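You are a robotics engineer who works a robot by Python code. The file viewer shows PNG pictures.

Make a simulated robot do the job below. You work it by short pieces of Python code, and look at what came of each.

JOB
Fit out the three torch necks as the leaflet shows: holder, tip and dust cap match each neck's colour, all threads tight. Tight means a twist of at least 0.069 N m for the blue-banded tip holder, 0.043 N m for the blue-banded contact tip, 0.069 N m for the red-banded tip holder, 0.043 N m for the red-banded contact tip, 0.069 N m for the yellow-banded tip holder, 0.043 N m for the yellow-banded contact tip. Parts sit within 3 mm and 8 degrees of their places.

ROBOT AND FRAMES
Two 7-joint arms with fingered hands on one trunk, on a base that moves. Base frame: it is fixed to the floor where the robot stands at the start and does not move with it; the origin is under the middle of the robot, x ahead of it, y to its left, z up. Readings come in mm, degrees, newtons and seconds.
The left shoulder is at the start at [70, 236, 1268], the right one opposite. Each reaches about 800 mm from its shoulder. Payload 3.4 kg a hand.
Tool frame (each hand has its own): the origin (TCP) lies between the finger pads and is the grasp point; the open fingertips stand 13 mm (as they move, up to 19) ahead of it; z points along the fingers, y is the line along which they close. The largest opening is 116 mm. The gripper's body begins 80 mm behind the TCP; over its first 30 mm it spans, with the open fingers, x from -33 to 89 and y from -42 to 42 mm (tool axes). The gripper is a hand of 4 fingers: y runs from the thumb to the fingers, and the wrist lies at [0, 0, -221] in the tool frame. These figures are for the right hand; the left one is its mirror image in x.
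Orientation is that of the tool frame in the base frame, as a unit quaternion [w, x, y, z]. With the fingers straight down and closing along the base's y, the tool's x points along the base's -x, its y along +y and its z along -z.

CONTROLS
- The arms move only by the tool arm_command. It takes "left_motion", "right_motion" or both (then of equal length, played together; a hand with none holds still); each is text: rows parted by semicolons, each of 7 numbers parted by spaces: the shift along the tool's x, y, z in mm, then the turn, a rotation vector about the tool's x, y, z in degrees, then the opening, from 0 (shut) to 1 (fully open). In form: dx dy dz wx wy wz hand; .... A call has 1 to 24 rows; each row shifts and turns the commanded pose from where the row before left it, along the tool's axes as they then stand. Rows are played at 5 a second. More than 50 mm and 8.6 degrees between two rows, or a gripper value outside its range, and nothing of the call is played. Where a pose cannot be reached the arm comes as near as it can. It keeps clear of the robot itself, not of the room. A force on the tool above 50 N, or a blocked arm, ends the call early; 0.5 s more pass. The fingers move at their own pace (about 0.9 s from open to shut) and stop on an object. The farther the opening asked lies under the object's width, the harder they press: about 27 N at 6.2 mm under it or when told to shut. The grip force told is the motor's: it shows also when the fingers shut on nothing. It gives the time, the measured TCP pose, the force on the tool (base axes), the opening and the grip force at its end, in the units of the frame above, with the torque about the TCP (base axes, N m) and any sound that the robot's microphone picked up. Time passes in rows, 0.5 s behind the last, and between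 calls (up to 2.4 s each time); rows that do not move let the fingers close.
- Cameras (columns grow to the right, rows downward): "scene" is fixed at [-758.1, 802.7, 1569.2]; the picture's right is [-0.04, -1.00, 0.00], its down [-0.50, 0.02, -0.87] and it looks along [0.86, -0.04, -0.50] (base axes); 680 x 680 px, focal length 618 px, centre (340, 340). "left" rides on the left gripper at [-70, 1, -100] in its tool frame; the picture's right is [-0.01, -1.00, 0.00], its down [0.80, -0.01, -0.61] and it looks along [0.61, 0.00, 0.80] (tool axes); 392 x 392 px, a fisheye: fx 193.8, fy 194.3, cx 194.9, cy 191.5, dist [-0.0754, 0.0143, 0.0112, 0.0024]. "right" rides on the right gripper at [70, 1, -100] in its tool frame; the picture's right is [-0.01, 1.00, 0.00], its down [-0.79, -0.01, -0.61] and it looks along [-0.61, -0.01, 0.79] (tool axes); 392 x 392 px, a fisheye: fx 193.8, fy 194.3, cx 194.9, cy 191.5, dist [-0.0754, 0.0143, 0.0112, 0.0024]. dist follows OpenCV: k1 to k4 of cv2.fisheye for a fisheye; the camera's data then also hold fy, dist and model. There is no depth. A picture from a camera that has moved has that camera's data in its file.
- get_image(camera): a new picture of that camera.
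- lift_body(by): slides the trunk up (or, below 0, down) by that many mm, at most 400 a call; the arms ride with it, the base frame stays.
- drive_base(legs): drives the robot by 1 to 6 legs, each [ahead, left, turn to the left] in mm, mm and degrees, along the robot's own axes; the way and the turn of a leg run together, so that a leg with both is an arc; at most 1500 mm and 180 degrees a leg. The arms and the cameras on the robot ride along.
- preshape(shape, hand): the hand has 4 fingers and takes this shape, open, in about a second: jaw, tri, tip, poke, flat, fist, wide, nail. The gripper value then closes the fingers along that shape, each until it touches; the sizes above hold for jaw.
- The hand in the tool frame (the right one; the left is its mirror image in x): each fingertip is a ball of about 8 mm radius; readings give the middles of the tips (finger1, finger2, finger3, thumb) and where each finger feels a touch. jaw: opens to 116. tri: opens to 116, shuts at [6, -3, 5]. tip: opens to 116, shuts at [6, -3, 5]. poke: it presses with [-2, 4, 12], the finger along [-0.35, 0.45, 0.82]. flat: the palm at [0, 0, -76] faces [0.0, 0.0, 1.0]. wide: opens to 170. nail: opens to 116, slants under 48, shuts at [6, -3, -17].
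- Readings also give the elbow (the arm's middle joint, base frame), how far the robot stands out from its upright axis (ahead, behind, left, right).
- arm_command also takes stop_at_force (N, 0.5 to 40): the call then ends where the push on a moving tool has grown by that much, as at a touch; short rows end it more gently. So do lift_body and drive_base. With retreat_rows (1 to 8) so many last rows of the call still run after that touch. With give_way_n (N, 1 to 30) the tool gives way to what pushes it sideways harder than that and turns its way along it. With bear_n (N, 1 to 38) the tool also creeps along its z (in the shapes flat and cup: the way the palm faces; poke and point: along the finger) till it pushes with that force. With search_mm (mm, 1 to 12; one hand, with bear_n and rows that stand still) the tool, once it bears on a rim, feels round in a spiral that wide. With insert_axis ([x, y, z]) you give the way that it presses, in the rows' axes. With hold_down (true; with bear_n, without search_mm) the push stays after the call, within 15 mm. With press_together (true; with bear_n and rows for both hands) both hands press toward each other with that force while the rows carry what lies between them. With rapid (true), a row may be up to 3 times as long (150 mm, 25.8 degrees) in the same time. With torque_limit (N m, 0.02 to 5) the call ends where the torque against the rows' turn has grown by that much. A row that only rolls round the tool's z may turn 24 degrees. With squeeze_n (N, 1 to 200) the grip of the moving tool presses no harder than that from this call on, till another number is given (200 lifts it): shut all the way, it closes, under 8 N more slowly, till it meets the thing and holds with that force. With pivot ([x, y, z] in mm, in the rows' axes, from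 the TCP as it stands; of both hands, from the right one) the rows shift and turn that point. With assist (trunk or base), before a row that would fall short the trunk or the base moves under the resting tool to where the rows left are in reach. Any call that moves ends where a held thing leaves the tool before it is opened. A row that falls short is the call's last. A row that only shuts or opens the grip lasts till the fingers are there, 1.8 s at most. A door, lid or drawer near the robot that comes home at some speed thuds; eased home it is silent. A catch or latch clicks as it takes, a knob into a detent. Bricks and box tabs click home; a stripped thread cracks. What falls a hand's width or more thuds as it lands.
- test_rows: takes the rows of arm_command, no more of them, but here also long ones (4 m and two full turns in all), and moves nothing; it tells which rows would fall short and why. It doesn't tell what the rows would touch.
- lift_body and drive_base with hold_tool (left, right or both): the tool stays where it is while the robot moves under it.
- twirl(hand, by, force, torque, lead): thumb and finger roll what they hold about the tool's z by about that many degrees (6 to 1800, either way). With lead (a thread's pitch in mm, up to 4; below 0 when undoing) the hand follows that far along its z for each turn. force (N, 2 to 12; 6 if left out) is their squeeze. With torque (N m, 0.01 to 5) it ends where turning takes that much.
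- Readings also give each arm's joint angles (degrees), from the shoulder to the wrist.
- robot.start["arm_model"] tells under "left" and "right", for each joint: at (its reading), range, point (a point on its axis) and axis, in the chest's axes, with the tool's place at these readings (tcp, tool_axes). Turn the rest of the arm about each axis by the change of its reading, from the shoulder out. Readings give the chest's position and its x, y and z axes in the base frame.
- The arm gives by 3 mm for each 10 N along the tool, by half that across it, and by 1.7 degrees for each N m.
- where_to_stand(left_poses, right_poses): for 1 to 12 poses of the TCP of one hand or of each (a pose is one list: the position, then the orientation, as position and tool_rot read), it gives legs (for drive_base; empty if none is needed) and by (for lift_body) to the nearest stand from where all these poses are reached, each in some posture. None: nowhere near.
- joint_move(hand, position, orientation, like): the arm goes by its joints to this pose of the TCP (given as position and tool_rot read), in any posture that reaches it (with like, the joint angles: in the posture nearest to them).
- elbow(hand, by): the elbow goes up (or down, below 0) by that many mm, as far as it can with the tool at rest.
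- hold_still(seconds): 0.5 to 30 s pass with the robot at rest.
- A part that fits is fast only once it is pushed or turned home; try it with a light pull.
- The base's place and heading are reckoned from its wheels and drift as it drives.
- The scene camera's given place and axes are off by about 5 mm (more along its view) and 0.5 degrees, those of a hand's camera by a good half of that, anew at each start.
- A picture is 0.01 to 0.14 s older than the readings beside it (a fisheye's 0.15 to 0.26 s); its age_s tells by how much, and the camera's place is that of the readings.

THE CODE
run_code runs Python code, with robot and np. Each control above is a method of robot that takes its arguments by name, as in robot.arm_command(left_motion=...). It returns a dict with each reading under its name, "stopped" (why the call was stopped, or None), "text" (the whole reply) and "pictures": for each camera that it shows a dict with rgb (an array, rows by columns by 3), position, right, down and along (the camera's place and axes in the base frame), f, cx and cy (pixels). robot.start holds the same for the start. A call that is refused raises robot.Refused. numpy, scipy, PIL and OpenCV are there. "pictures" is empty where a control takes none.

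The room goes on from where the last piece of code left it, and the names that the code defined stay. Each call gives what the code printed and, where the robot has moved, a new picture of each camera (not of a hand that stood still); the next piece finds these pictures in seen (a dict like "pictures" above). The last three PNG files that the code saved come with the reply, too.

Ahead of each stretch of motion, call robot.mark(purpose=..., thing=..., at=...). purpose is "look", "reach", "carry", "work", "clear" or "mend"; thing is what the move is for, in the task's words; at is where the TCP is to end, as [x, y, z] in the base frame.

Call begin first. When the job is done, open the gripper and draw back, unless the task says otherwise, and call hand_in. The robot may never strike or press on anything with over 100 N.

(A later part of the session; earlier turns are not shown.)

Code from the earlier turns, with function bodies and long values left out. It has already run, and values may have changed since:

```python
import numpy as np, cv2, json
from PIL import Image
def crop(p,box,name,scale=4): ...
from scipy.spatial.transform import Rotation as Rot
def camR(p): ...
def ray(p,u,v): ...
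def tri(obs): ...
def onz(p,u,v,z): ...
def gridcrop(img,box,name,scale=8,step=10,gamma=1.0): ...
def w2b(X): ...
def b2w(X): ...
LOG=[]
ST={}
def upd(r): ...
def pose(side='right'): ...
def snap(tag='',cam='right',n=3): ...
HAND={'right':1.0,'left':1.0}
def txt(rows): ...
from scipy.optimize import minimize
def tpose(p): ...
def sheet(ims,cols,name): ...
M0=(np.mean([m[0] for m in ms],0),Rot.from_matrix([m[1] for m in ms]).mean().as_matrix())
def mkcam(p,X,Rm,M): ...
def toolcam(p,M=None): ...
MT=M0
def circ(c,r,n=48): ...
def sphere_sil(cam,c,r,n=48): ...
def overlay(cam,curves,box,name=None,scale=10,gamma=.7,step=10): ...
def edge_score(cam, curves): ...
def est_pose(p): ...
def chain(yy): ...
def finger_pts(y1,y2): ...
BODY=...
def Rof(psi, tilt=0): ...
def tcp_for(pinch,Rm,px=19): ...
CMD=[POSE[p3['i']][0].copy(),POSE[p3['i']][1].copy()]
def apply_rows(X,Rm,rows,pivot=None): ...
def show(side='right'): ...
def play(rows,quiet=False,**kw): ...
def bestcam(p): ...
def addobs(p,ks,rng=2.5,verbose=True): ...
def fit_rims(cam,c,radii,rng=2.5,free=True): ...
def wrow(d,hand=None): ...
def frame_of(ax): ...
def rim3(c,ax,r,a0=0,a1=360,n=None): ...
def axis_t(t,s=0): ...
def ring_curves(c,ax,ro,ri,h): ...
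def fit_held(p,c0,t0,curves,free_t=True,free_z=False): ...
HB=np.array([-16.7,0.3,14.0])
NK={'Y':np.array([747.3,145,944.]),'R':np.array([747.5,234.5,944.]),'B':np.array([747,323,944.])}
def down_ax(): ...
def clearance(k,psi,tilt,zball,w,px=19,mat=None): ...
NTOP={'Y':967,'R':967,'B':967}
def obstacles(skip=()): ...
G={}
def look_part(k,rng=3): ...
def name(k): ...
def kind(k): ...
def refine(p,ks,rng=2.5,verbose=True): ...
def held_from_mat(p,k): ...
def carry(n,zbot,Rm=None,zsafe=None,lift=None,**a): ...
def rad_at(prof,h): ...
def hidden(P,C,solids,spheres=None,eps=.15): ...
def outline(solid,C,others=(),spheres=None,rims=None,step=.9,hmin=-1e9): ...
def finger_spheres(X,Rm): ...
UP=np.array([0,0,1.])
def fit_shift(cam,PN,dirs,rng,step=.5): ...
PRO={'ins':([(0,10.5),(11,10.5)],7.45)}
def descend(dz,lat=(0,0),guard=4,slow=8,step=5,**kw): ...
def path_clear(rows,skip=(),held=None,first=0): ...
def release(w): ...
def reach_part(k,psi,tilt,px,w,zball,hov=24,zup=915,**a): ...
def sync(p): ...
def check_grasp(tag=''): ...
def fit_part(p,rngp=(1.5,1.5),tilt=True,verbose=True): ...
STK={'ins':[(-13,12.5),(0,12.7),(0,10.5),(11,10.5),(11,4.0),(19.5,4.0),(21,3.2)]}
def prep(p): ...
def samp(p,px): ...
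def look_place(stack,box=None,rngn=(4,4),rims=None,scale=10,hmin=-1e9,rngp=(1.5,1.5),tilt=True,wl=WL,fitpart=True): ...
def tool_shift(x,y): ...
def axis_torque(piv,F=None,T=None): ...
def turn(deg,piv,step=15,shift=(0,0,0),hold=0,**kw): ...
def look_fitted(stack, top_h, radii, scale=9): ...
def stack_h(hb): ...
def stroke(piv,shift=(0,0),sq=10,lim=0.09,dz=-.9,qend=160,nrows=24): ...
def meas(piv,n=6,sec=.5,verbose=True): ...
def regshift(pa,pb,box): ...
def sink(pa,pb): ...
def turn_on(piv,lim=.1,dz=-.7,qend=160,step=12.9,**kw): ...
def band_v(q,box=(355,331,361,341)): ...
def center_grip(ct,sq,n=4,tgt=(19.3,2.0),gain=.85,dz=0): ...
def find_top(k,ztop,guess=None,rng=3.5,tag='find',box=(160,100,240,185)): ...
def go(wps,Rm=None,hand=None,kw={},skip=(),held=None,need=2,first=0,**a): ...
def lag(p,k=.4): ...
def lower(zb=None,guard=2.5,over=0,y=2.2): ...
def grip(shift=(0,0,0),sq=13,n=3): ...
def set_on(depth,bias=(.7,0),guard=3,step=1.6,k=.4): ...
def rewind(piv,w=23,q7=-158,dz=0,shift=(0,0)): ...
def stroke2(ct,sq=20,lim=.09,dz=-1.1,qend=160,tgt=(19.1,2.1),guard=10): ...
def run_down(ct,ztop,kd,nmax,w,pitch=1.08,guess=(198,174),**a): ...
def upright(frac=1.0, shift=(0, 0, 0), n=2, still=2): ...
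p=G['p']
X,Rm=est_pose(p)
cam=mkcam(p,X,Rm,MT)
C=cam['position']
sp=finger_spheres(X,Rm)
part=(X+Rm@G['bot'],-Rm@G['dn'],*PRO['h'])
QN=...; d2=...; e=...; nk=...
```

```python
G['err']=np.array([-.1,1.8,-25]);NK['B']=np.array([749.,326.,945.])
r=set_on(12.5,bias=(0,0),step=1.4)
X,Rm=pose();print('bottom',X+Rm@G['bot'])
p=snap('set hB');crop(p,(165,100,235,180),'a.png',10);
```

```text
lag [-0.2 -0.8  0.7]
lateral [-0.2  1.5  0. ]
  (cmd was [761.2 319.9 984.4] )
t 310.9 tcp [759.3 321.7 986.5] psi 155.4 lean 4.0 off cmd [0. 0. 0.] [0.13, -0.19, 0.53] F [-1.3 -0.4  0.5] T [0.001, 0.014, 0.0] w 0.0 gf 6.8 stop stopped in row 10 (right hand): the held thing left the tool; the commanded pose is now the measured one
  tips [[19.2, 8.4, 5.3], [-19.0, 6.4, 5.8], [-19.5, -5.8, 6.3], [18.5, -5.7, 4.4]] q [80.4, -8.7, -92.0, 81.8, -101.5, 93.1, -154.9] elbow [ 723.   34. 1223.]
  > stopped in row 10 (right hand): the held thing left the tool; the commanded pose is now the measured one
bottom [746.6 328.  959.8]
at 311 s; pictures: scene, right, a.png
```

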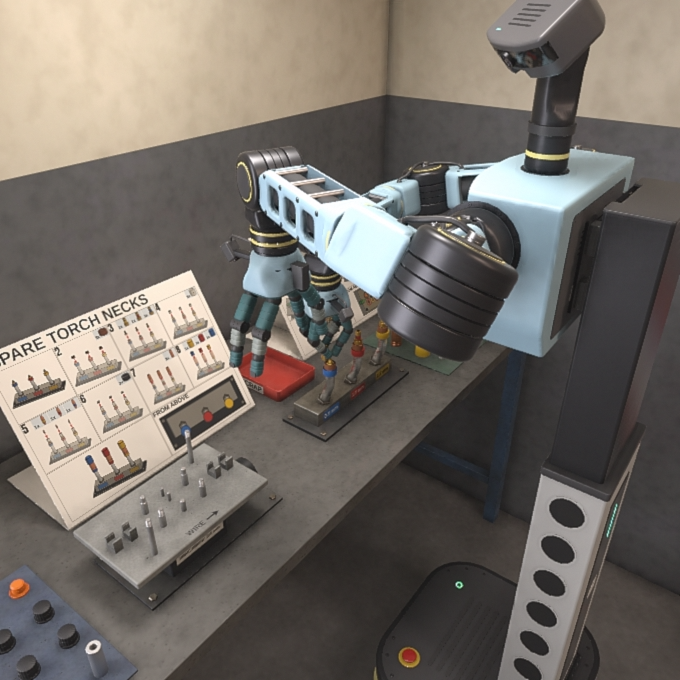

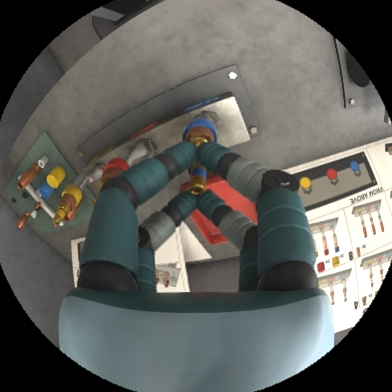

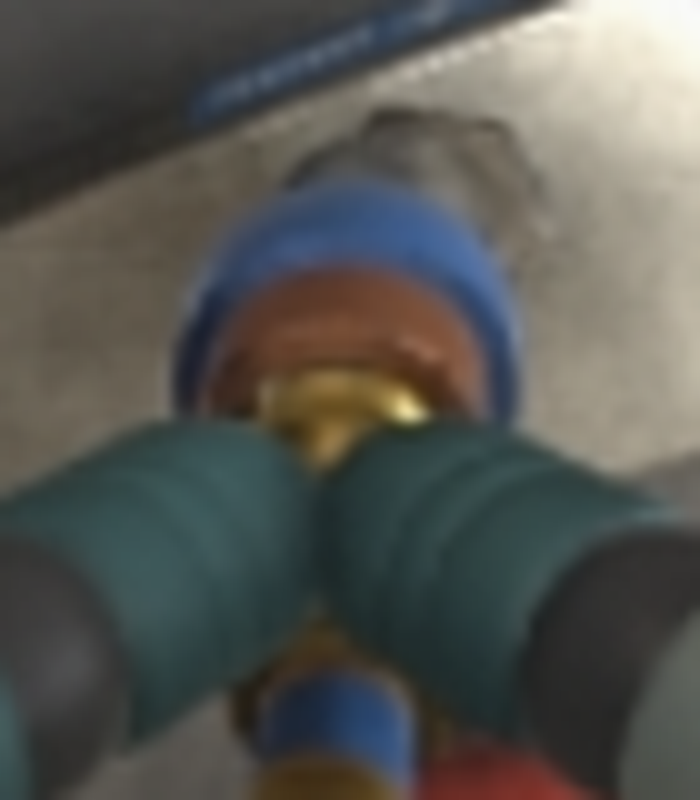

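```python
p=snap('hB slipped',n=5);ps=snap('hB slipped scene','scene',n=6);pl=snap('hB slipped left','left',n=6)
a=gridcrop(p['rgb'],(160,100,240,220),None,8,10,.6);b=gridcrop(ps['rgb'],(300,320,360,410),None,10,10,.7)
sheet([np.array(a),np.array(b)],2,'a.png')
Image.fromarray(pl['rgb']).resize((784,784),Image.LANCZOS).save('b.png')
print(ST['right_touch'] if 'right_touch' in ST else None, ST['text'] if 'text' in ST else '')
```

```text
None t: 310.9
left_position: [-36.6, 860.5, 1156.3]
left_tool_rot: [0.0, -0.425, 0.905, -0.001]
left_force: [0.9, 0.7, 1.0]
left_ft_torque: [0.0, 0.01, -0.03]
left_grip_width: 115.6
left_gripper_force: 0.0
left_shape: jaw
left_fingertips: [[-18.9, 65.3, 5.1], [19.1, 65.9, 5.9], [18.8, -66.3, 5.2], [-19.7, -66.2, 5.2]]
left_joint angles: [62.7, 124.6, -42.4, 141.5, -61.5, 92.7, -66.0]
left_elbow: [-299.1, 701.8, 1347.7]
right_position: [234.7, 790.5, 986.5]
right_tool_rot: [0.041, -0.225, 0.973, -0.023]
right_force: [-0.5, -1.3, 0.5]
right_ft_torque: [-0.01, 0.01, 0.0]
right_grip_width: 0.0
right_gripper_force: 6.8
right_shape: tip
right_fingertips: [[19.2, 8.4, 5.3], [-19.0, 6.4, 5.8], [-19.5, -5.8, 6.3], [18.5, -5.7, 4.4]]
right_joint angles: [80.4, -8.7, -92.0, 81.8, -101.5, 93.1, -154.9]
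right_elbow: [433.9, 579.9, 1223.4]
right joints allow a turn about the tool's z of: [340.0, -10.0]
trunk travel left (down, up): [-774.0, 166.0]
robot x, y, heading: [92.3, 430.1, 50.4]
stands out: [413.0, 263.0, 549.0, 294.0]
chest position: [92.8, 436.0, 1267.7]
chest axes: [[0.6405, 0.768, -0.0015], [-0.768, 0.6404, -0.0019], [-0.0005, 0.0024, 1.0]]
stopped in row 10 (right hand): the held thing left the tool; the commanded pose is now the measured one
at 311 s; pictures: a.png, b.png
```

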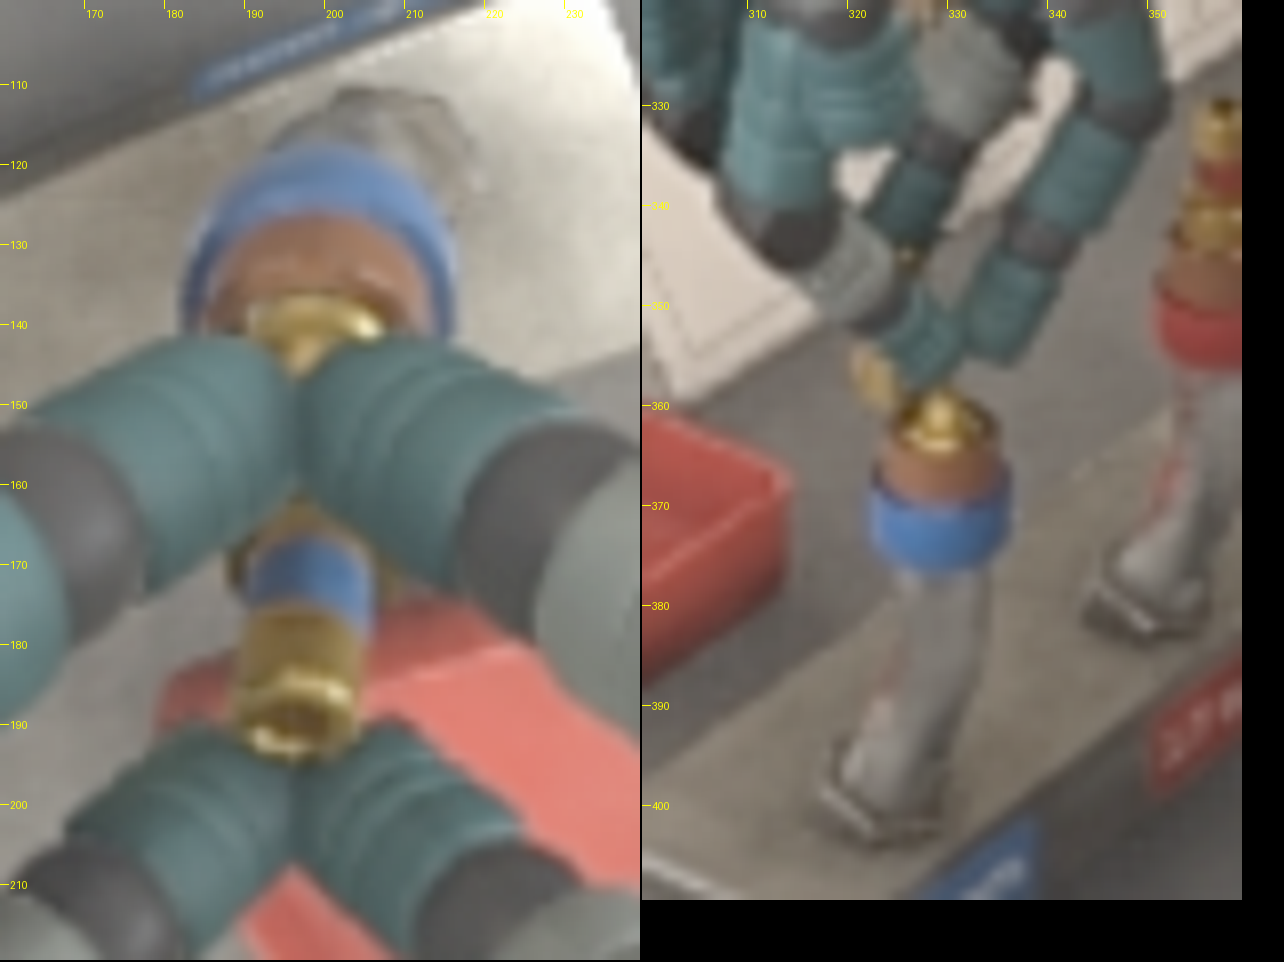

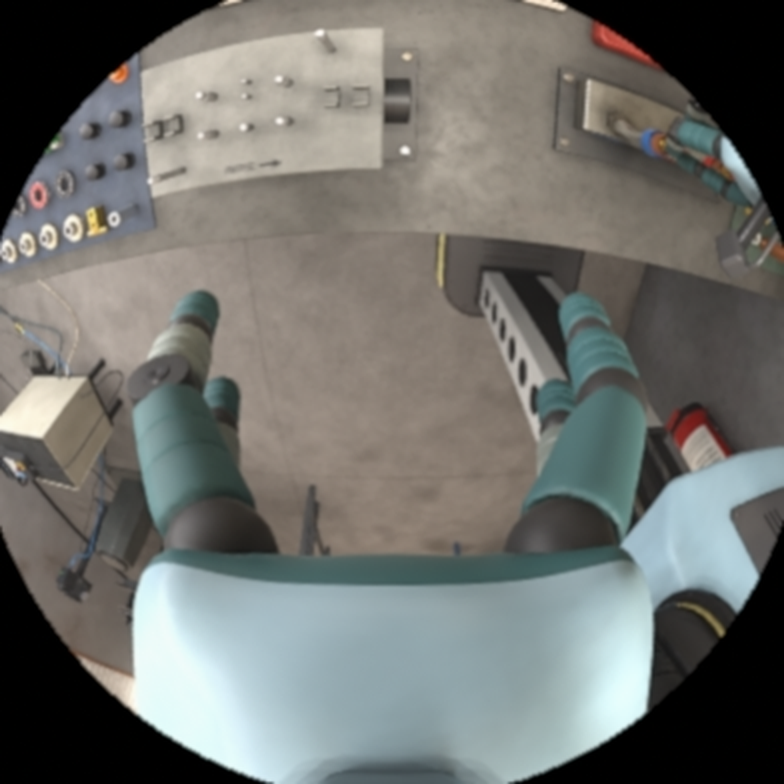

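```python
prep(p);X,Rm=est_pose(p);cam=mkcam(p,X,Rm,MT);C=cam['position'];sp=finger_spheres(X,Rm);cam['wl']=[0.1,1.5,1.5]
nk=(NK['B'].copy(),UP,[(0,10.5),(11,10.5)],7.45)
QN=outline(nk,C,[],sp,[0]);d2,s2=fit_shift(cam,QN,[np.array([1.,0,0]),np.array([0,1.,0])],(3,3));nkB=nk[0]+d2
print('neck',nkB,s2,'in tool',Rm.T@(nkB-X),'up in tool',Rm.T@UP,'pin top in tool',Rm.T@(nkB+[0,0,21]-X))
tc=toolcam(p);tc['wl']=[.6,1.3,1.3];Ct=tc['position'];spt=finger_spheres(np.zeros(3),np.eye(3))
pr=[(0,8.2),(9.7,8.2),(9.7,5.55),(27.3,5.45)]
def hol(x):
    top=Ct+ray(tc,x[0],x[1])*x[2];dn=np.array([np.sin(np.radians(x[3])),np.sin(np.radians(x[4])),0.]);dn[2]=np.sqrt(1-dn@dn);return top,dn
res=[]
for D in (124,127,130,133,136,139):
    best=None
    for t0 in (5,15,25):
        x=np.array([196,188.5,D,t0,3.])
        for it in range(2):
            top,dn=hol(x);P,N=outline((top+dn*27.3,-dn,pr,3.15),Ct,(),spt[:len(spt)],step=.7)
            R0_=np.stack([np.cross([0,1,0],dn)/np.linalg.norm(np.cross([0,1,0],dn)),np.cross(dn,np.cross([0,1,0],dn))/np.linalg.norm(np.cross([0,1,0],dn)),dn],1);L=(P-top)@R0_;LN=N@R0_
            def f(y):
                t_,d_=hol([y[0],y[1],D,y[2],y[3]]);e1=np.cross([0,1,0],d_);e1/=np.linalg.norm(e1);R_=np.stack([e1,np.cross(d_,e1),d_],1)
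                return -edge_score(tc,[(t_+L@R_.T,LN@R_.T)])
            y0=x[[0,1,3,4]];r=minimize(f,y0,method='Nelder-Mead',options=dict(initial_simplex=np.vstack([y0,y0+np.diag([.5,.5,3,2])])));x[[0,1,3,4]]=r.x
        if best is None or r.fun<best[0]: best=(r.fun,x.copy(),P)
    top,dn=hol(best[1]);print(D,best[1],'%.2f'%best[0],'top',top,'bot',top+dn*27.3,'bot world rel neck',X+Rm@(top+dn*27.3)-nkB);res.append(best)
b=min(res,key=lambda a:a[0]);overlay(tc,[b[2],np.vstack([sphere_sil(tc,np.array(t_),8) for t_ in ST['right_fingertips']])],(170,130,225,215),'a.png',11);
```

```text
neck [748.6 327.2 945. ] 6.357122746595746 in tool [14.8  3.4 40.6] up in tool [-0.1 -0.1 -1. ] pin top in tool [13.3  2.1 19.7]
124 [196.5 189.2 124.   11.6   5.1] -5.11 top [-4.3  0.7  1.5] bot [ 1.2  3.1 28.1] bot world rel neck [11.7 -4.8 13.4]
127 [196.6 189.2 127.   11.    5.2] -5.13 top [-6.   0.7  3.9] bot [-0.8  3.2 30.6] bot world rel neck [13.7 -5.8 11. ]
130 [196.5 189.2 130.    8.9   5.6] -5.07 top [-7.8  0.7  6.3] bot [-3.6  3.4 33.1] bot world rel neck [16.4 -7.   8.7]
133 [196.5 189.1 133.    9.6   5.7] -5.11 top [-9.6  0.7  8.8] bot [-5.   3.4 35.6] bot world rel neck [17.8 -7.7  6.4]
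136 [196.6 189.  136.   10.8   5.6] -5.07 top [-11.3   0.8  11.2] bot [-6.2  3.5 37.9] bot world rel neck [18.9 -8.4  4.1]
139 [196.8 188.9 139.   11.1   5.2] -5.03 top [-13.1   0.9  13.6] bot [-7.8  3.4 40.3] bot world rel neck [20.5 -9.3  1.9]
at 311 s; pictures: a.png
```

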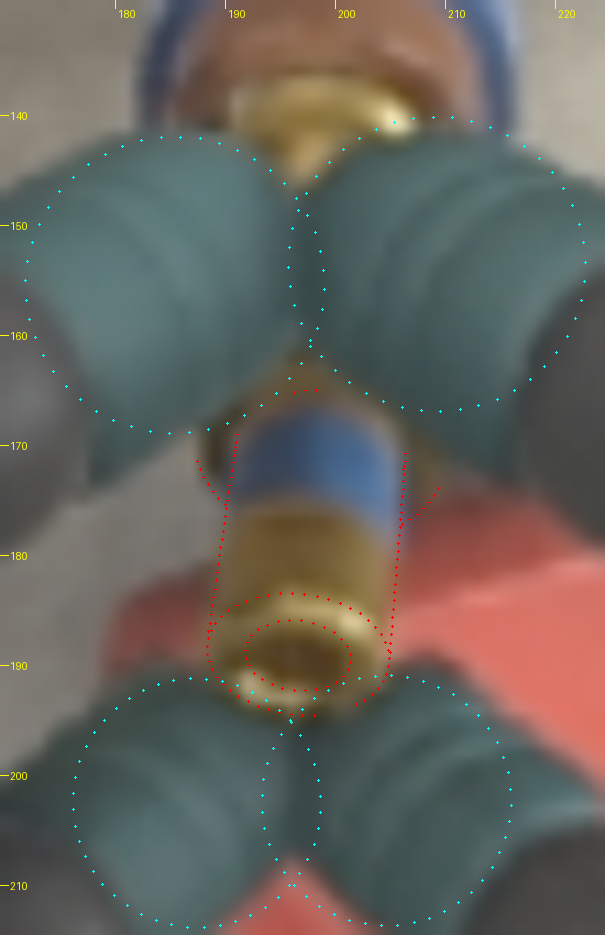

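```python
L=np.array([[*q['st']['left_position'],*q['st']['chest position']] for q in LOG[6:] if 'chest position' in q['st']])
print(len(L),'left std',L[:,:3].std(0),'chest range',L[:,3:].min(0),L[:,3:].max(0))
print(L[::4,[2,5]].T)
print(M0,MT,BODY)
for nm,px,z in [('edge',(230,117),820),('edge',(130,122),820),('edge',(330,135),820),('feeder corners',(191,83),880),('',(191,14),880),('',(73,100),880),('feeder base',(207,80),820),('motor',(205,60),850),('fixture base',(278,75),820),('',(279,35),820)]:
    print(nm,onz(pl,*px,z))
```

```text
99 left std [0.9 0.8 0.5] chest range [  89.4  432.9 1262.9] [  96.   437.  1275.4]
[[1155.8 1155.9 1156.  1155.9 1155.8 1156.6 1156.8 1155.5 1156.5 1156.  1156.2 1156.2 1155.3 1155.7 1156.  1155.6 1155.6 1155.6 1155.3 1156.7 1155.1 1156.9
  1155.6 1156.3 1156.3]
 [1266.  1266.5 1266.4 1267.  1266.9 1263.  1267.8 1268.8 1270.  1271.6 1271.4 1272.3 1272.1 1273.8 1272.6 1272.8 1272.8 1272.8 1273.  1272.7 1275.2 1274.7
  1274.6 1268.7 1267.7]]
(array([ 70. ,   1.7, -97.4]), array([[-0. , -0.8, -0.6],
       [ 1. , -0. , -0. ],
       [ 0. , -0.6,  0.8]])) (array([ 69.9,   0.4, -97.9]), array([[-0. , -0.8, -0.6],
       [ 1. , -0. , -0. ],
       [-0. , -0.6,  0.8]])) [[  74    0 -103   22]
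 [  15   25  -98   22]
 [ -15   25  -98   22]
 [  15  -25  -98   22]
 [ -15  -25  -98   22]
 [   0    0 -160   42]
 [   0    0 -221   62]
 [ -45    0 -115   20]]
edge [591.4 490.7 820. ]
edge [584.2 729.  820. ]
edge [580.  179.4 820. ]
feeder corners [676.7 580.2 880. ]
 [826.  580.5 880. ]
 [675.3 844.2 880. ]
feeder base [679.4 546.3 820. ]
motor [726.6 552.8 850. ]
fixture base [712.4 380.4 820. ]
 [817.6 383.3 820. ]
at 311 s; pictures: none, as the robot has not moved
```

```python
from scipy.interpolate import CubicSpline
CMDL=list(pose('left'));HAND['left']=1.0
def RL(az,ph):
    a,f=np.radians(az),np.radians(ph);z=np.array([np.cos(a)*np.cos(f),np.sin(a)*np.cos(f),np.sin(f)]);x=np.array([np.cos(a)*np.sin(f),np.sin(a)*np.sin(f),-np.cos(f)]);return np.stack([x,np.cross(z,x),z],1)
def rows_from(poses,hands,start):
    Xp,Rp_=start;rows=[]
    for (X,Rm),h in zip(poses,hands):
        rows.append(np.r_[Rp_.T@(X-Xp),np.degrees(Rot.from_matrix(Rp_.T@Rm).as_rotvec()),h]);Xp,Rp_=X,Rm
    return rows
def playL(rows,**kw):
    r=upd(robot.arm_command(left_motion=txt(rows),**kw));HAND['left']=float(rows[-1][6]);CMDL[:]=apply_rows(*CMDL,rows,kw.get('pivot'))
    X,Rm=pose('left')
    if r['stopped']: print('cmd was',CMDL[0]);CMDL[0]=X
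    print('t',ST['t'],'L tcp',X,'off',X-CMDL[0],np.degrees(Rot.from_matrix(Rm@CMDL[1].T).as_rotvec()),'F',w2b(ST['left_force']),'w',ST['left_grip_width'],'gf',ST['left_gripper_force'],'touch',ST.get('left_touch'),'stop',ST['stopped'],'\n  q',ST['left_joint angles'],'elbow',w2b(ST['left_elbow']),'tips',ST['left_fingertips'],'| R tcp',pose()[0],'R F',w2b(ST['right_force']))
    for l in ST['text'].split('\n'):
        if 'sound' in l or 'short' in l: print(l)
    return r
def lrow(d,hand=None): return np.r_[CMDL[1].T@np.array(d,float),0,0,0,HAND['left'] if hand is None else hand]
print(CMDL[1].round(2), RL(0,-90).round(2))
PINCH=np.array([763.7,320.7,959.3]);RLg=RL(337,13);ah=np.array([np.cos(np.radians(337)),np.sin(np.radians(337)),0])
XLg=PINCH-RLg@[-19,1.5,5];XLp=XLg-ah*58;print(XLg,XLp,'wrist',XLg-RLg[:,2]*221)
n=22;s=np.linspace(0,1,n+1)[1:];s=s*s*(3-2*s)*.6+s*.4
kn=[0,.35,.65,.85,1];P_=CubicSpline(kn,[CMDL[0],[690,565,1045],[700,480,968],[692,395,945],XLp],bc_type='natural')
rv=Rot.from_matrix(CMDL[1].T@RLg).as_rotvec()
poses=[(P_(x),CMDL[1]@Rot.from_rotvec(rv*min(x/.9,1)).as_matrix()) for x in s];hands=[1+(38/116-1)*min(x/.7,1) for x in s]
rowsL=rows_from(poses,hands,CMDL);print(np.max([np.linalg.norm(r_[:3]) for r_ in rowsL]),np.max([np.linalg.norm(r_[3:6]) for r_ in rowsL]))
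print(robot.test_rows(left_motion=txt(rowsL))['text'])
XR,RR=pose();FR=np.vstack([finger_pts(7,7),BODY]);WR=XR+FR[:,:3]@RR.T
def lclear(X,Rm,h):
    F=np.vstack([finger_pts(h*58+8,h*58+8),BODY]);F[:,0]*=-1;W=X+F[:,:3]@Rm.T
    dR=(np.linalg.norm(W[:,None]-WR[None],axis=2)-F[:,3:4]-FR[None,:,3]).min()
    box=lambda lo,hi:(np.linalg.norm(np.maximum(np.maximum(np.array(lo)-W,W-np.array(hi)),0),axis=1)-F[:,3]).min()
    dn_=min((np.hypot(np.maximum(np.hypot(W[:,0]-NK[n_][0],W[:,1]-NK[n_][1])-13.1,0),np.maximum(W[:,2]-NTOP[n_],0))-F[:,3]).min() for n_ in NK)
    return np.round([dR,dn_,box([585,-500,700],[1200,1200,820]),box([670,540,820],[830,850,905]),box([705,90,820],[820,385,860]),np.linalg.norm(X-Rm[:,2]*221-[465,442,1268])])
for (X,Rm),h in list(zip(poses,hands))[1::2]+[((XLg,RLg),38/116)]: print(X,lclear(X,Rm,h))
```

```text
[[-1.  0. -0.]
 [ 0.  1. -0.]
 [ 0. -0. -1.]] [[-1. -0.  0.]
 [-0.  1.  0.]
 [-0.  0. -1.]]
[762.6 319.6 939.7] [709.2 342.2 939.7] wrist [564.3 403.7 889.9]
25.230259551955335 6.8687267192391595
left hand would fall short: row 3, 4, 5, 6, 7, 8, 9, 10, 11, 12, 13, 14, 15, 16, 17, 18, 19, 20, 21, 22 (row 3: joint 4 at its end (1 is at the shoulder); short by 12.0 mm and 4.0 degrees; another posture of the arm reaches the last pose; with assist the robot looks for a place from which the rows are in reach)
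left fingertips at the last pose, as now bent (base frame): [[156.0, 821.0, 959.0], [164.0, 825.0, 922.0], [224.0, 708.0, 922.0], [217.0, 704.0, 959.0]]
[ 648.8  576.9 1140. ] [131. 249. 304. 222. 300. 233.]
[ 660.5  578.2 1115.8] [131. 236. 275. 192. 282. 215.]
[ 674.2  576.8 1085.9] [131. 221. 241. 156. 254. 197.]
[ 687.5  568.3 1052.4] [129. 202. 205. 120. 222. 190.]
[ 697.5  547.6 1018. ] [117. 175. 168.  83. 182. 200.]
[701.8 513.8 987. ] [101. 142. 136.  51. 138. 231.]
[698.7 470.  963.9] [ 82. 106. 105.  38.  96. 275.]
[692.3 423.5 950.3] [ 66.  72.  66.  55.  67. 322.]
[693.4 385.4 943.7] [ 51.  45.  39.  88.  59. 365.]
[701.7 359.  940.9] [ 36.  28.  31. 107.  50. 379.]
[709.2 342.2 939.7] [ 29.  22.  30. 121.  44. 381.]
[762.6 319.6 939.7] [ 18.   9.  11. 110.  18. 393.]
at 311 s; pictures: scene
```

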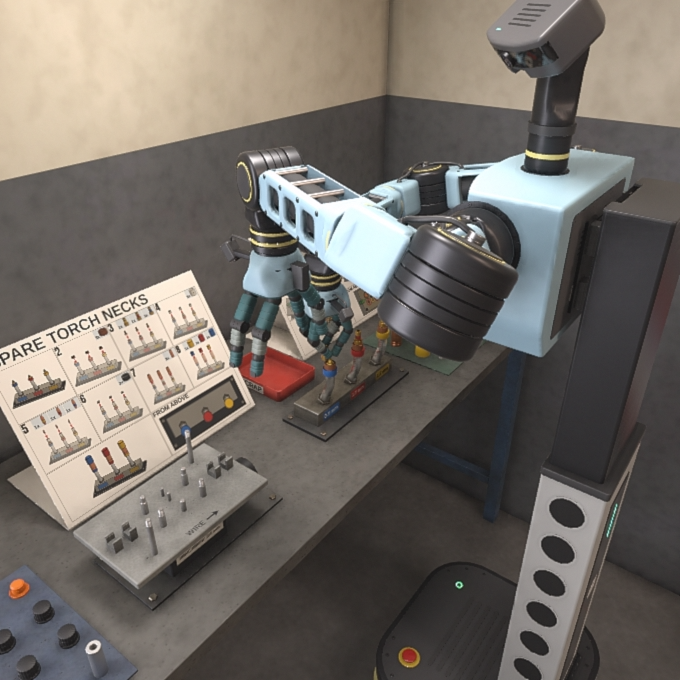

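```python
def lpath(wp,kn,n=24,tend=.9,t0=0):
    s=np.linspace(0,1,n+1)[1:];s=s*s*(3-2*s)*.5+s*.5
    P_=CubicSpline(kn,[CMDL[0]]+wp,bc_type='natural')
    poses=[(P_(x),CMDL[1]@Rot.from_rotvec(rv*np.clip((x-t0)/(tend-t0),0,1)).as_matrix()) for x in s];hands=[1+(38/116-1)*min(x/.7,1) for x in s]
    rows=rows_from(poses,hands,CMDL);print(np.max([np.linalg.norm(r_[:3]) for r_ in rows]),np.max([np.linalg.norm(r_[3:6]) for r_ in rows]))
    print(robot.test_rows(left_motion=txt(rows))['text'])
    for (X,Rm),h in list(zip(poses,hands))[1::2]: print(X,lclear(X,Rm,h))
    return rows,poses
rowsL,poses=lpath([[730,610,1055],[735,510,968],[700,400,945],XLp],[0,.33,.63,.85,1])
```

```text
28.02303510772286 6.057310017764697
every row is in reach
left fingertips at the last pose, as now bent (base frame): [[156.0, 821.0, 959.0], [164.0, 825.0, 922.0], [224.0, 708.0, 922.0], [217.0, 704.0, 959.0]]
[ 657.2  586.3 1141. ] [136. 253. 305. 221. 305. 245.]
[ 678.6  599.2 1120.3] [149. 250. 280. 195. 293. 244.]
[ 702.1  610.2 1095.2] [163. 248. 251. 166. 277. 244.]
[ 723.8  612.6 1065.9] [173. 237. 219. 134. 257. 246.]
[ 739.1  598.8 1033.2] [166. 217. 184.  99. 226. 247.]
[ 744.6  567.2 1000.4] [139. 184. 150.  65. 183. 253.]
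[738.5 522.8 973.4] [106. 145. 123.  38. 135. 271.]
[721.7 472.4 956.5] [ 77. 102.  91.  28.  91. 299.]
[705.1 424.8 948. ] [ 59.  65.  60.  52.  63. 333.]
[699.5 387.4 943.7] [ 46.  40.  38.  83.  58. 368.]
[703.6 360.8 941.2] [ 35.  27.  32. 105.  51. 379.]
[709.2 342.2 939.7] [ 29.  22.  30. 121.  44. 381.]
at 311 s; pictures: scene
```

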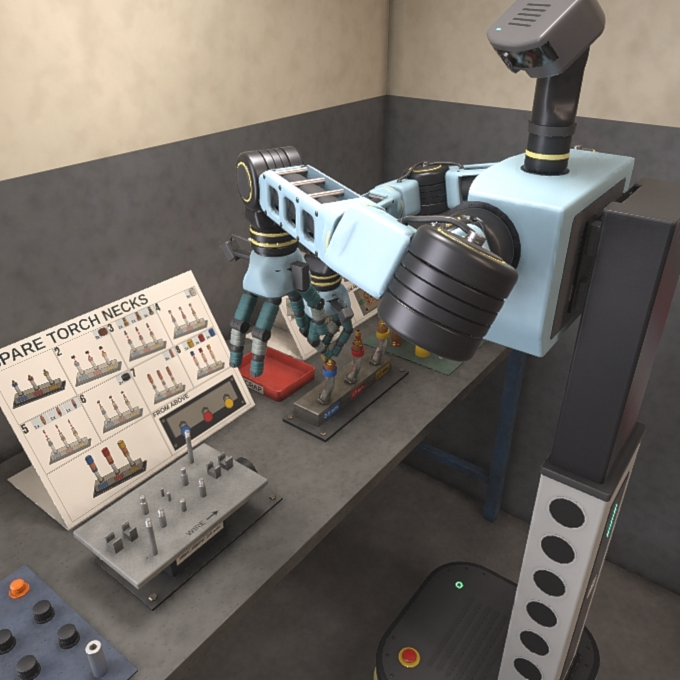

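```python
print(tri([(ps,265,483),(pl,191,83)]),tri([(ps,206,446),(pl,191,14)]))
P_=CubicSpline([0,.33,.63,.85,1],[CMDL[0],[730,610,1062],[735,510,982],[700,400,948],XLp],bc_type='natural');RL0=CMDL[1].copy()
def seg(a,b,n):
    s=np.linspace(0,1,n+1)[1:];s=a+(b-a)*(s*s*(3-2*s)*.8+s*.2)
    return rows_from([(P_(x),RL0@Rot.from_rotvec(rv*min(x/.9,1)).as_matrix()) for x in s],[1+(38/116-1)*min(x/.7,1) for x in s],CMDL)
rows=seg(0,.55,20);t_=robot.test_rows(left_motion=txt(rows))['text'];print(t_)
if t_.startswith('every'):
    robot.mark(purpose='mend',thing='blue-banded tip holder',at=[float(x) for x in b2w(XLg)])
    playL(rows);p2=snap('hB wait');sheet([np.array(gridcrop(q['rgb'],(170,110,230,210),None,7,10,.6)) for q in(p,p2)],2,'a.png')
```

```text
(array([676.5, 580.1, 879.3]), [array([-0.2,  0. ]), array([0.1, 0.1])]) (array([822.2, 577.6, 880.9]), [array([-2.6, -0.4]), array([1.5, 1.5])])
every row is in reach
left fingertips at the last pose, as now bent (base frame): [[21.0, 981.0, 1010.0], [9.0, 968.0, 976.0], [86.0, 862.0, 988.0], [98.0, 874.0, 1022.0]]
t 316.4 L tcp [ 740.4  545.8 1000.7] off [-2.8 -1.3 -0.1] [ 0.   0.3 -0.2] F [-0.2 -0.1 -0.2] w 54.5 gf 0.0 touch None stop None 
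  q [77.5, 127.6, -126.4, 140.4, -97.4, -7.7, -109.2] elbow [ 319.4  669.5 1286.2] tips [[-19.4, 34.6, 4.6], [19.1, 34.9, 4.9], [19.1, -35.5, 5.1], [-19.2, -36.0, 5.1]] | R tcp [759.4 321.7 986.5] R F [-0.3  0.5  1.1]
at 316 s; pictures: scene, left, a.png
```

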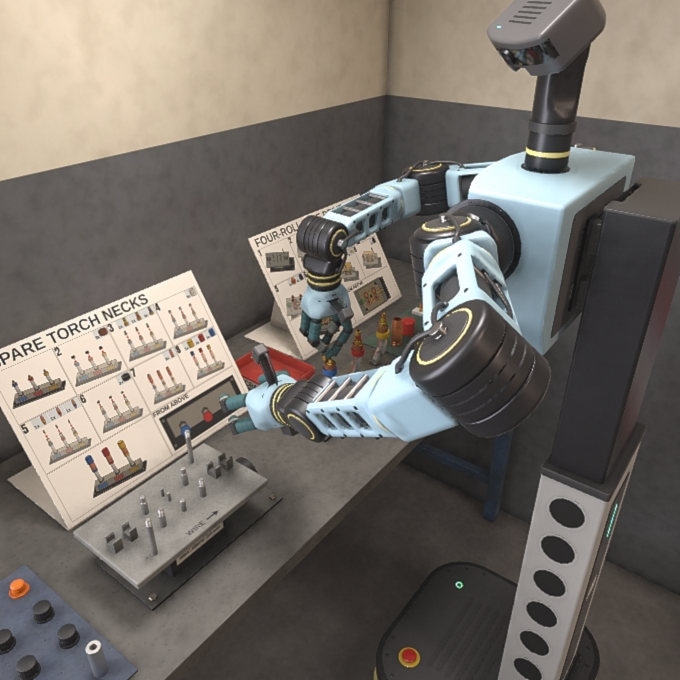

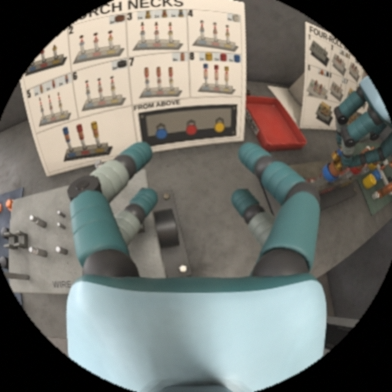

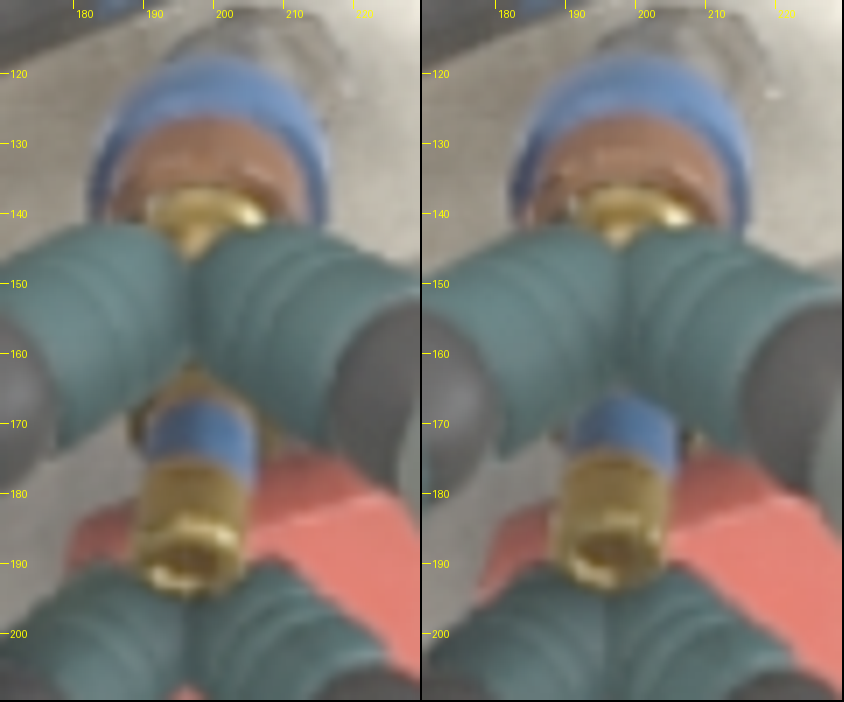

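```python
rows=seg(.55,1,18);t_=robot.test_rows(left_motion=txt(rows))['text'];print(t_)
if t_.startswith('every'):
    playL(rows+[np.r_[0,0,0,0,0,0,rows[-1][6]]]*2);p2=snap('hB wait2');pl=snap('L pre','left',4)
    sheet([np.array(gridcrop(p2['rgb'],(150,60,250,210),None,6,10,.6)),np.array(gridcrop(pl['rgb'],(130,30,260,180),None,6,10,.6))],2,'a.png')
```

```text
every row is in reach
left fingertips at the last pose, as now bent (base frame): [[170.0, 793.0, 959.0], [178.0, 797.0, 922.0], [210.0, 735.0, 922.0], [203.0, 730.0, 959.0]]
t 320.4 L tcp [705.7 341.4 940. ] off [-3.5 -0.8  0.3] [ 0.1  0.4 -0.2] F [-0.7 -0.9  0.3] w 36.8 gf 0.1 touch None stop None 
  q [31.3, 52.9, -119.7, 110.0, -98.1, -89.8, -140.4] elbow [ 548.8  643.4 1101.6] tips [[-19.5, 26.6, 5.7], [18.8, 26.4, 5.0], [19.9, -26.2, 5.2], [-18.9, -27.3, 4.4]] | R tcp [759.4 321.7 986.5] R F [ 0.1 -0.2 -0.1]
at 320 s; pictures: scene, left, a.png
```

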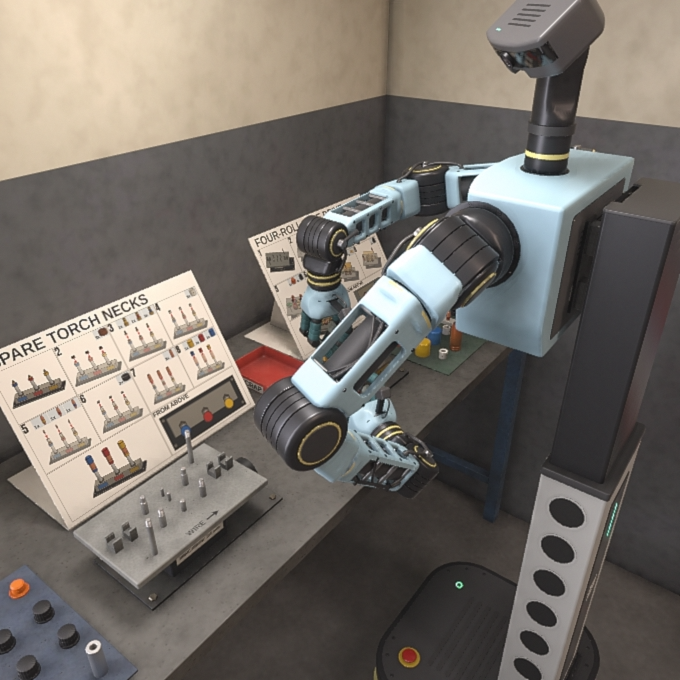

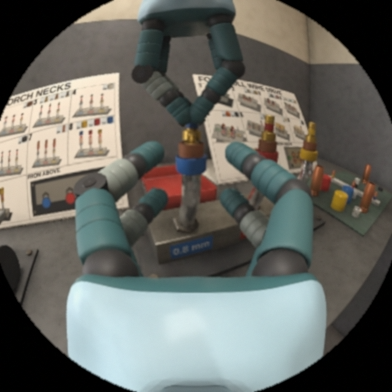

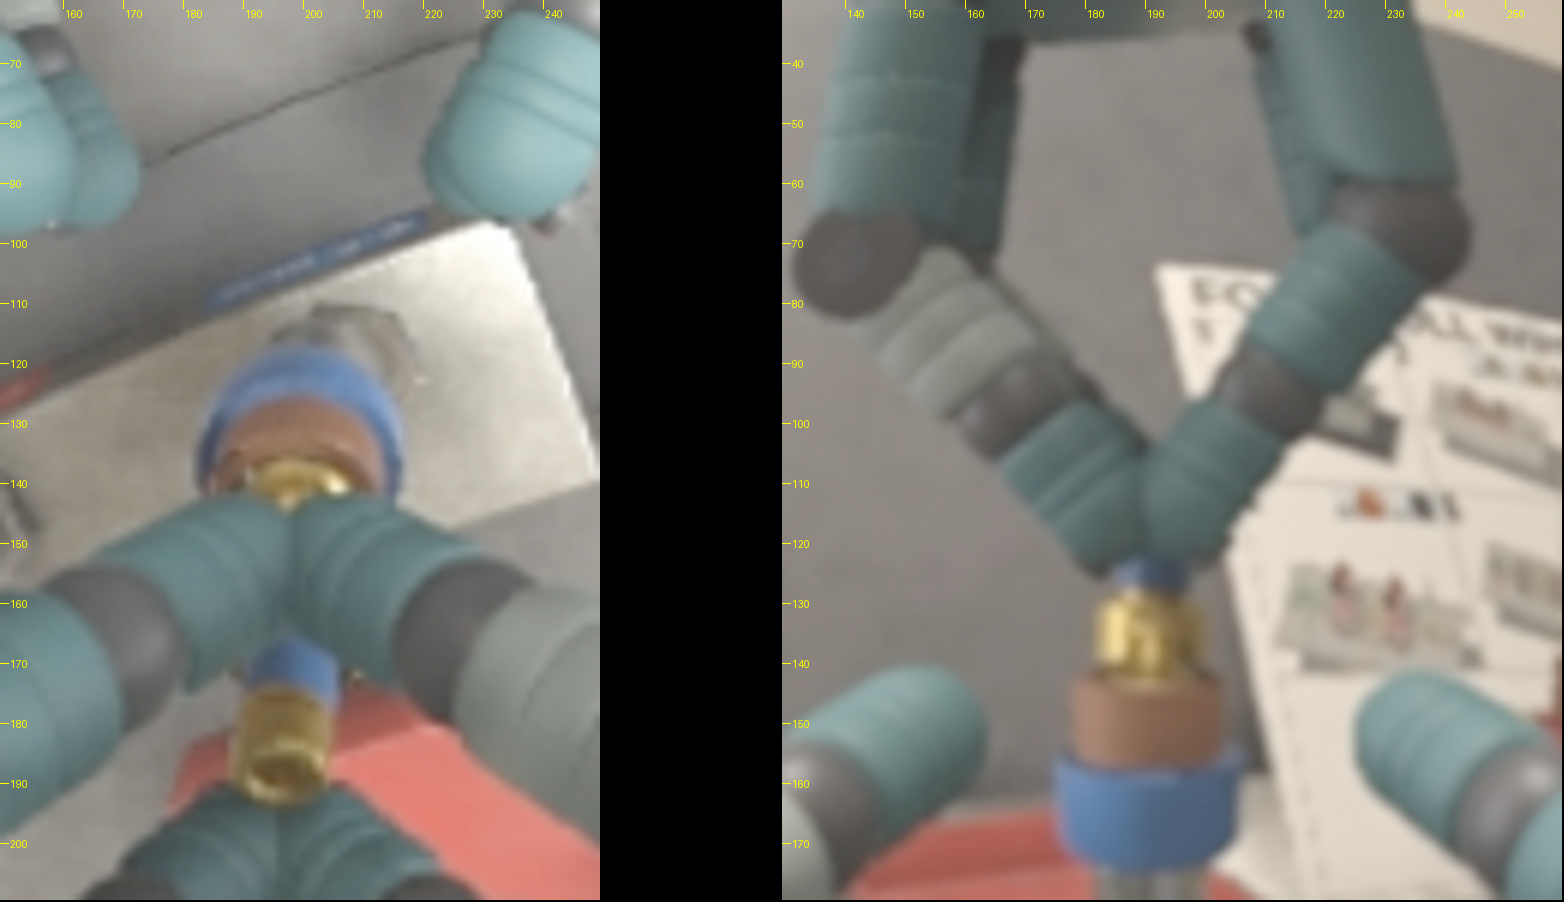

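```python
def lmount(p):
    X,Rm=tpose(p);return Rm.T@(p['position']-X),Rm.T@camR(p)
pl0=[q for q in LOG if q['cam']=='left']
for q in pl0[-3:]: print(lmount(q)[0],lmount(q)[1].round(3).tolist())
ML=lmount(pl)
def both(tag):
    global p2,pl,camR_,camL_,XL,RmL,XR,RR
    p2=snap(tag,n=4);pl=snap(tag,'left',4)
def lview(boxR=(130,50,270,215),boxL=(130,95,260,200),off=np.zeros(3)):
    global camR_,camL_,XL,RmL,XR,RR
    XR,RR=est_pose(p2);camR_=mkcam(p2,XR,RR,MT);XL,RmL=tpose(pl);XL=XL+off;camL_=mkcam(pl,XL,RmL,ML)
    tips=[XL+RmL@np.array(t_) for t_ in pl['st']['left_fingertips']]
    ring=np.vstack([circ(nkB+[0,0,h],r_) for h,r_ in((0,10.5),(11,10.5),(-12,13.1))])
    hb=np.vstack([HB+HA*h+(circ(np.zeros(3),r_)) for h,r_ in((0,8.2),(9.7,8.2),(27.3,5.45))])
    sheet([overlay(c_,[np.vstack([sphere_sil(c_,t_,8) for t_ in tips]),ring,hb],b_,None,6,.6) for c_,b_ in((camR_,boxR),(camL_,boxL))],2,'a.png')
    print('upper tips',tips[0],tips[3],'mid',(tips[0]+tips[3])/2)
XR,RR=est_pose(p);HB=XR+RR@[-1.6,3.2,31.4];HA=RR@(np.array([-6.8,.7,4.7])-[-1.6,3.2,31.4]);HA/=np.linalg.norm(HA);print(HB,HA)
lview()
```

```text
[ -70.8   -1.9 -100.4] [[-0.009, 0.793, 0.609], [-1.0, -0.009, -0.003], [0.003, -0.609, 0.793]]
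[ -67.3   -1.2 -100. ] [[-0.006, 0.794, 0.608], [-1.0, -0.004, -0.005], [-0.002, -0.608, 0.794]]
[-69.5  -1.2 -99.8] [[-0.009, 0.794, 0.608], [-1.0, -0.006, -0.007], [-0.002, -0.608, 0.794]]
[763.  321.  955.3] [ 0.1 -0.1  1. ]
upper tips [717.3 365.4 960.2] [695.1 316.3 959.4] mid [706.2 340.8 959.8]
at 320 s; pictures: a.png
```

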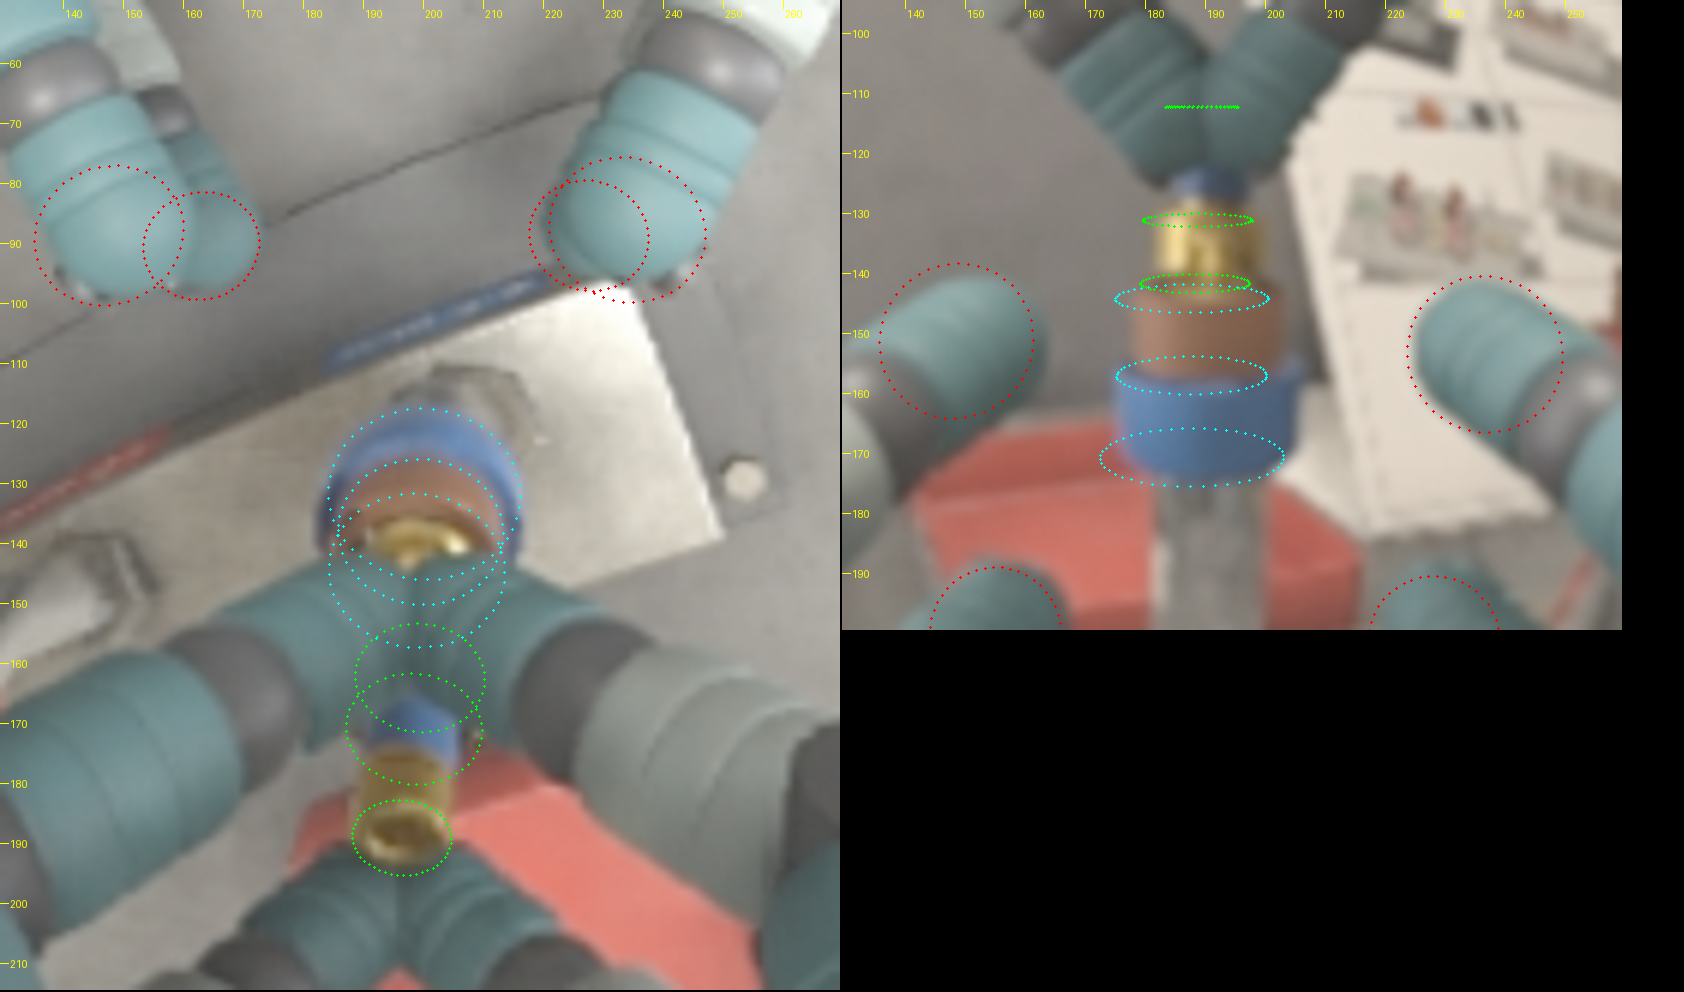

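```python
PINCH=HB+HA*4.2;ay=np.array([-ah[1],ah[0],0]);offL=ay*1.1+[0,0,-1.5]-ah*.7
XL,RmL=pose('left');d=PINCH-(XL+offL+RmL@[-19,1,5]);print(PINCH,d,d@ah,d@ay)
lat=d-ah*(d@ah);fw=d@ah-12;w=np.array([.5,1,1.3,1.3,1.3,1.2,1,.7,.4]);w/=w.sum();la=np.zeros(9);la[:3]=1/3
playL([lrow(ah*fw*a+lat*b) for a,b in zip(w,la)]+[lrow([0,0,0])]*2,stop_at_force=3)
both('L near');lview((130,100,270,215),(130,100,260,205),offL)
```

```text
[763.4 320.7 959.5] [ 56.9 -22.7   1.3] 61.224184838228624 1.350244864880906
t 323.2 L tcp [753.1 322.3 940. ] off [-2.  -1.9 -1. ] [ 0.2  0.4 -0.3] F [-0.1 -0.2  0.3] w 36.8 gf 0.1 touch None stop None 
  q [35.7, 49.6, -116.8, 107.9, -92.4, -85.2, -139.5] elbow [ 566.8  629.5 1102.5] tips [[-19.5, 26.6, 5.7], [18.8, 26.4, 5.0], [19.9, -26.2, 5.2], [-18.9, -27.3, 4.4]] | R tcp [759.4 321.7 986.5] R F [ 0.2 -0.6  0.5]
upper tips [764.6 347.5 958.8] [742.2 298.5 957.9] mid [753.4 323.  958.3]
at 323 s; pictures: scene, left, a.png
```

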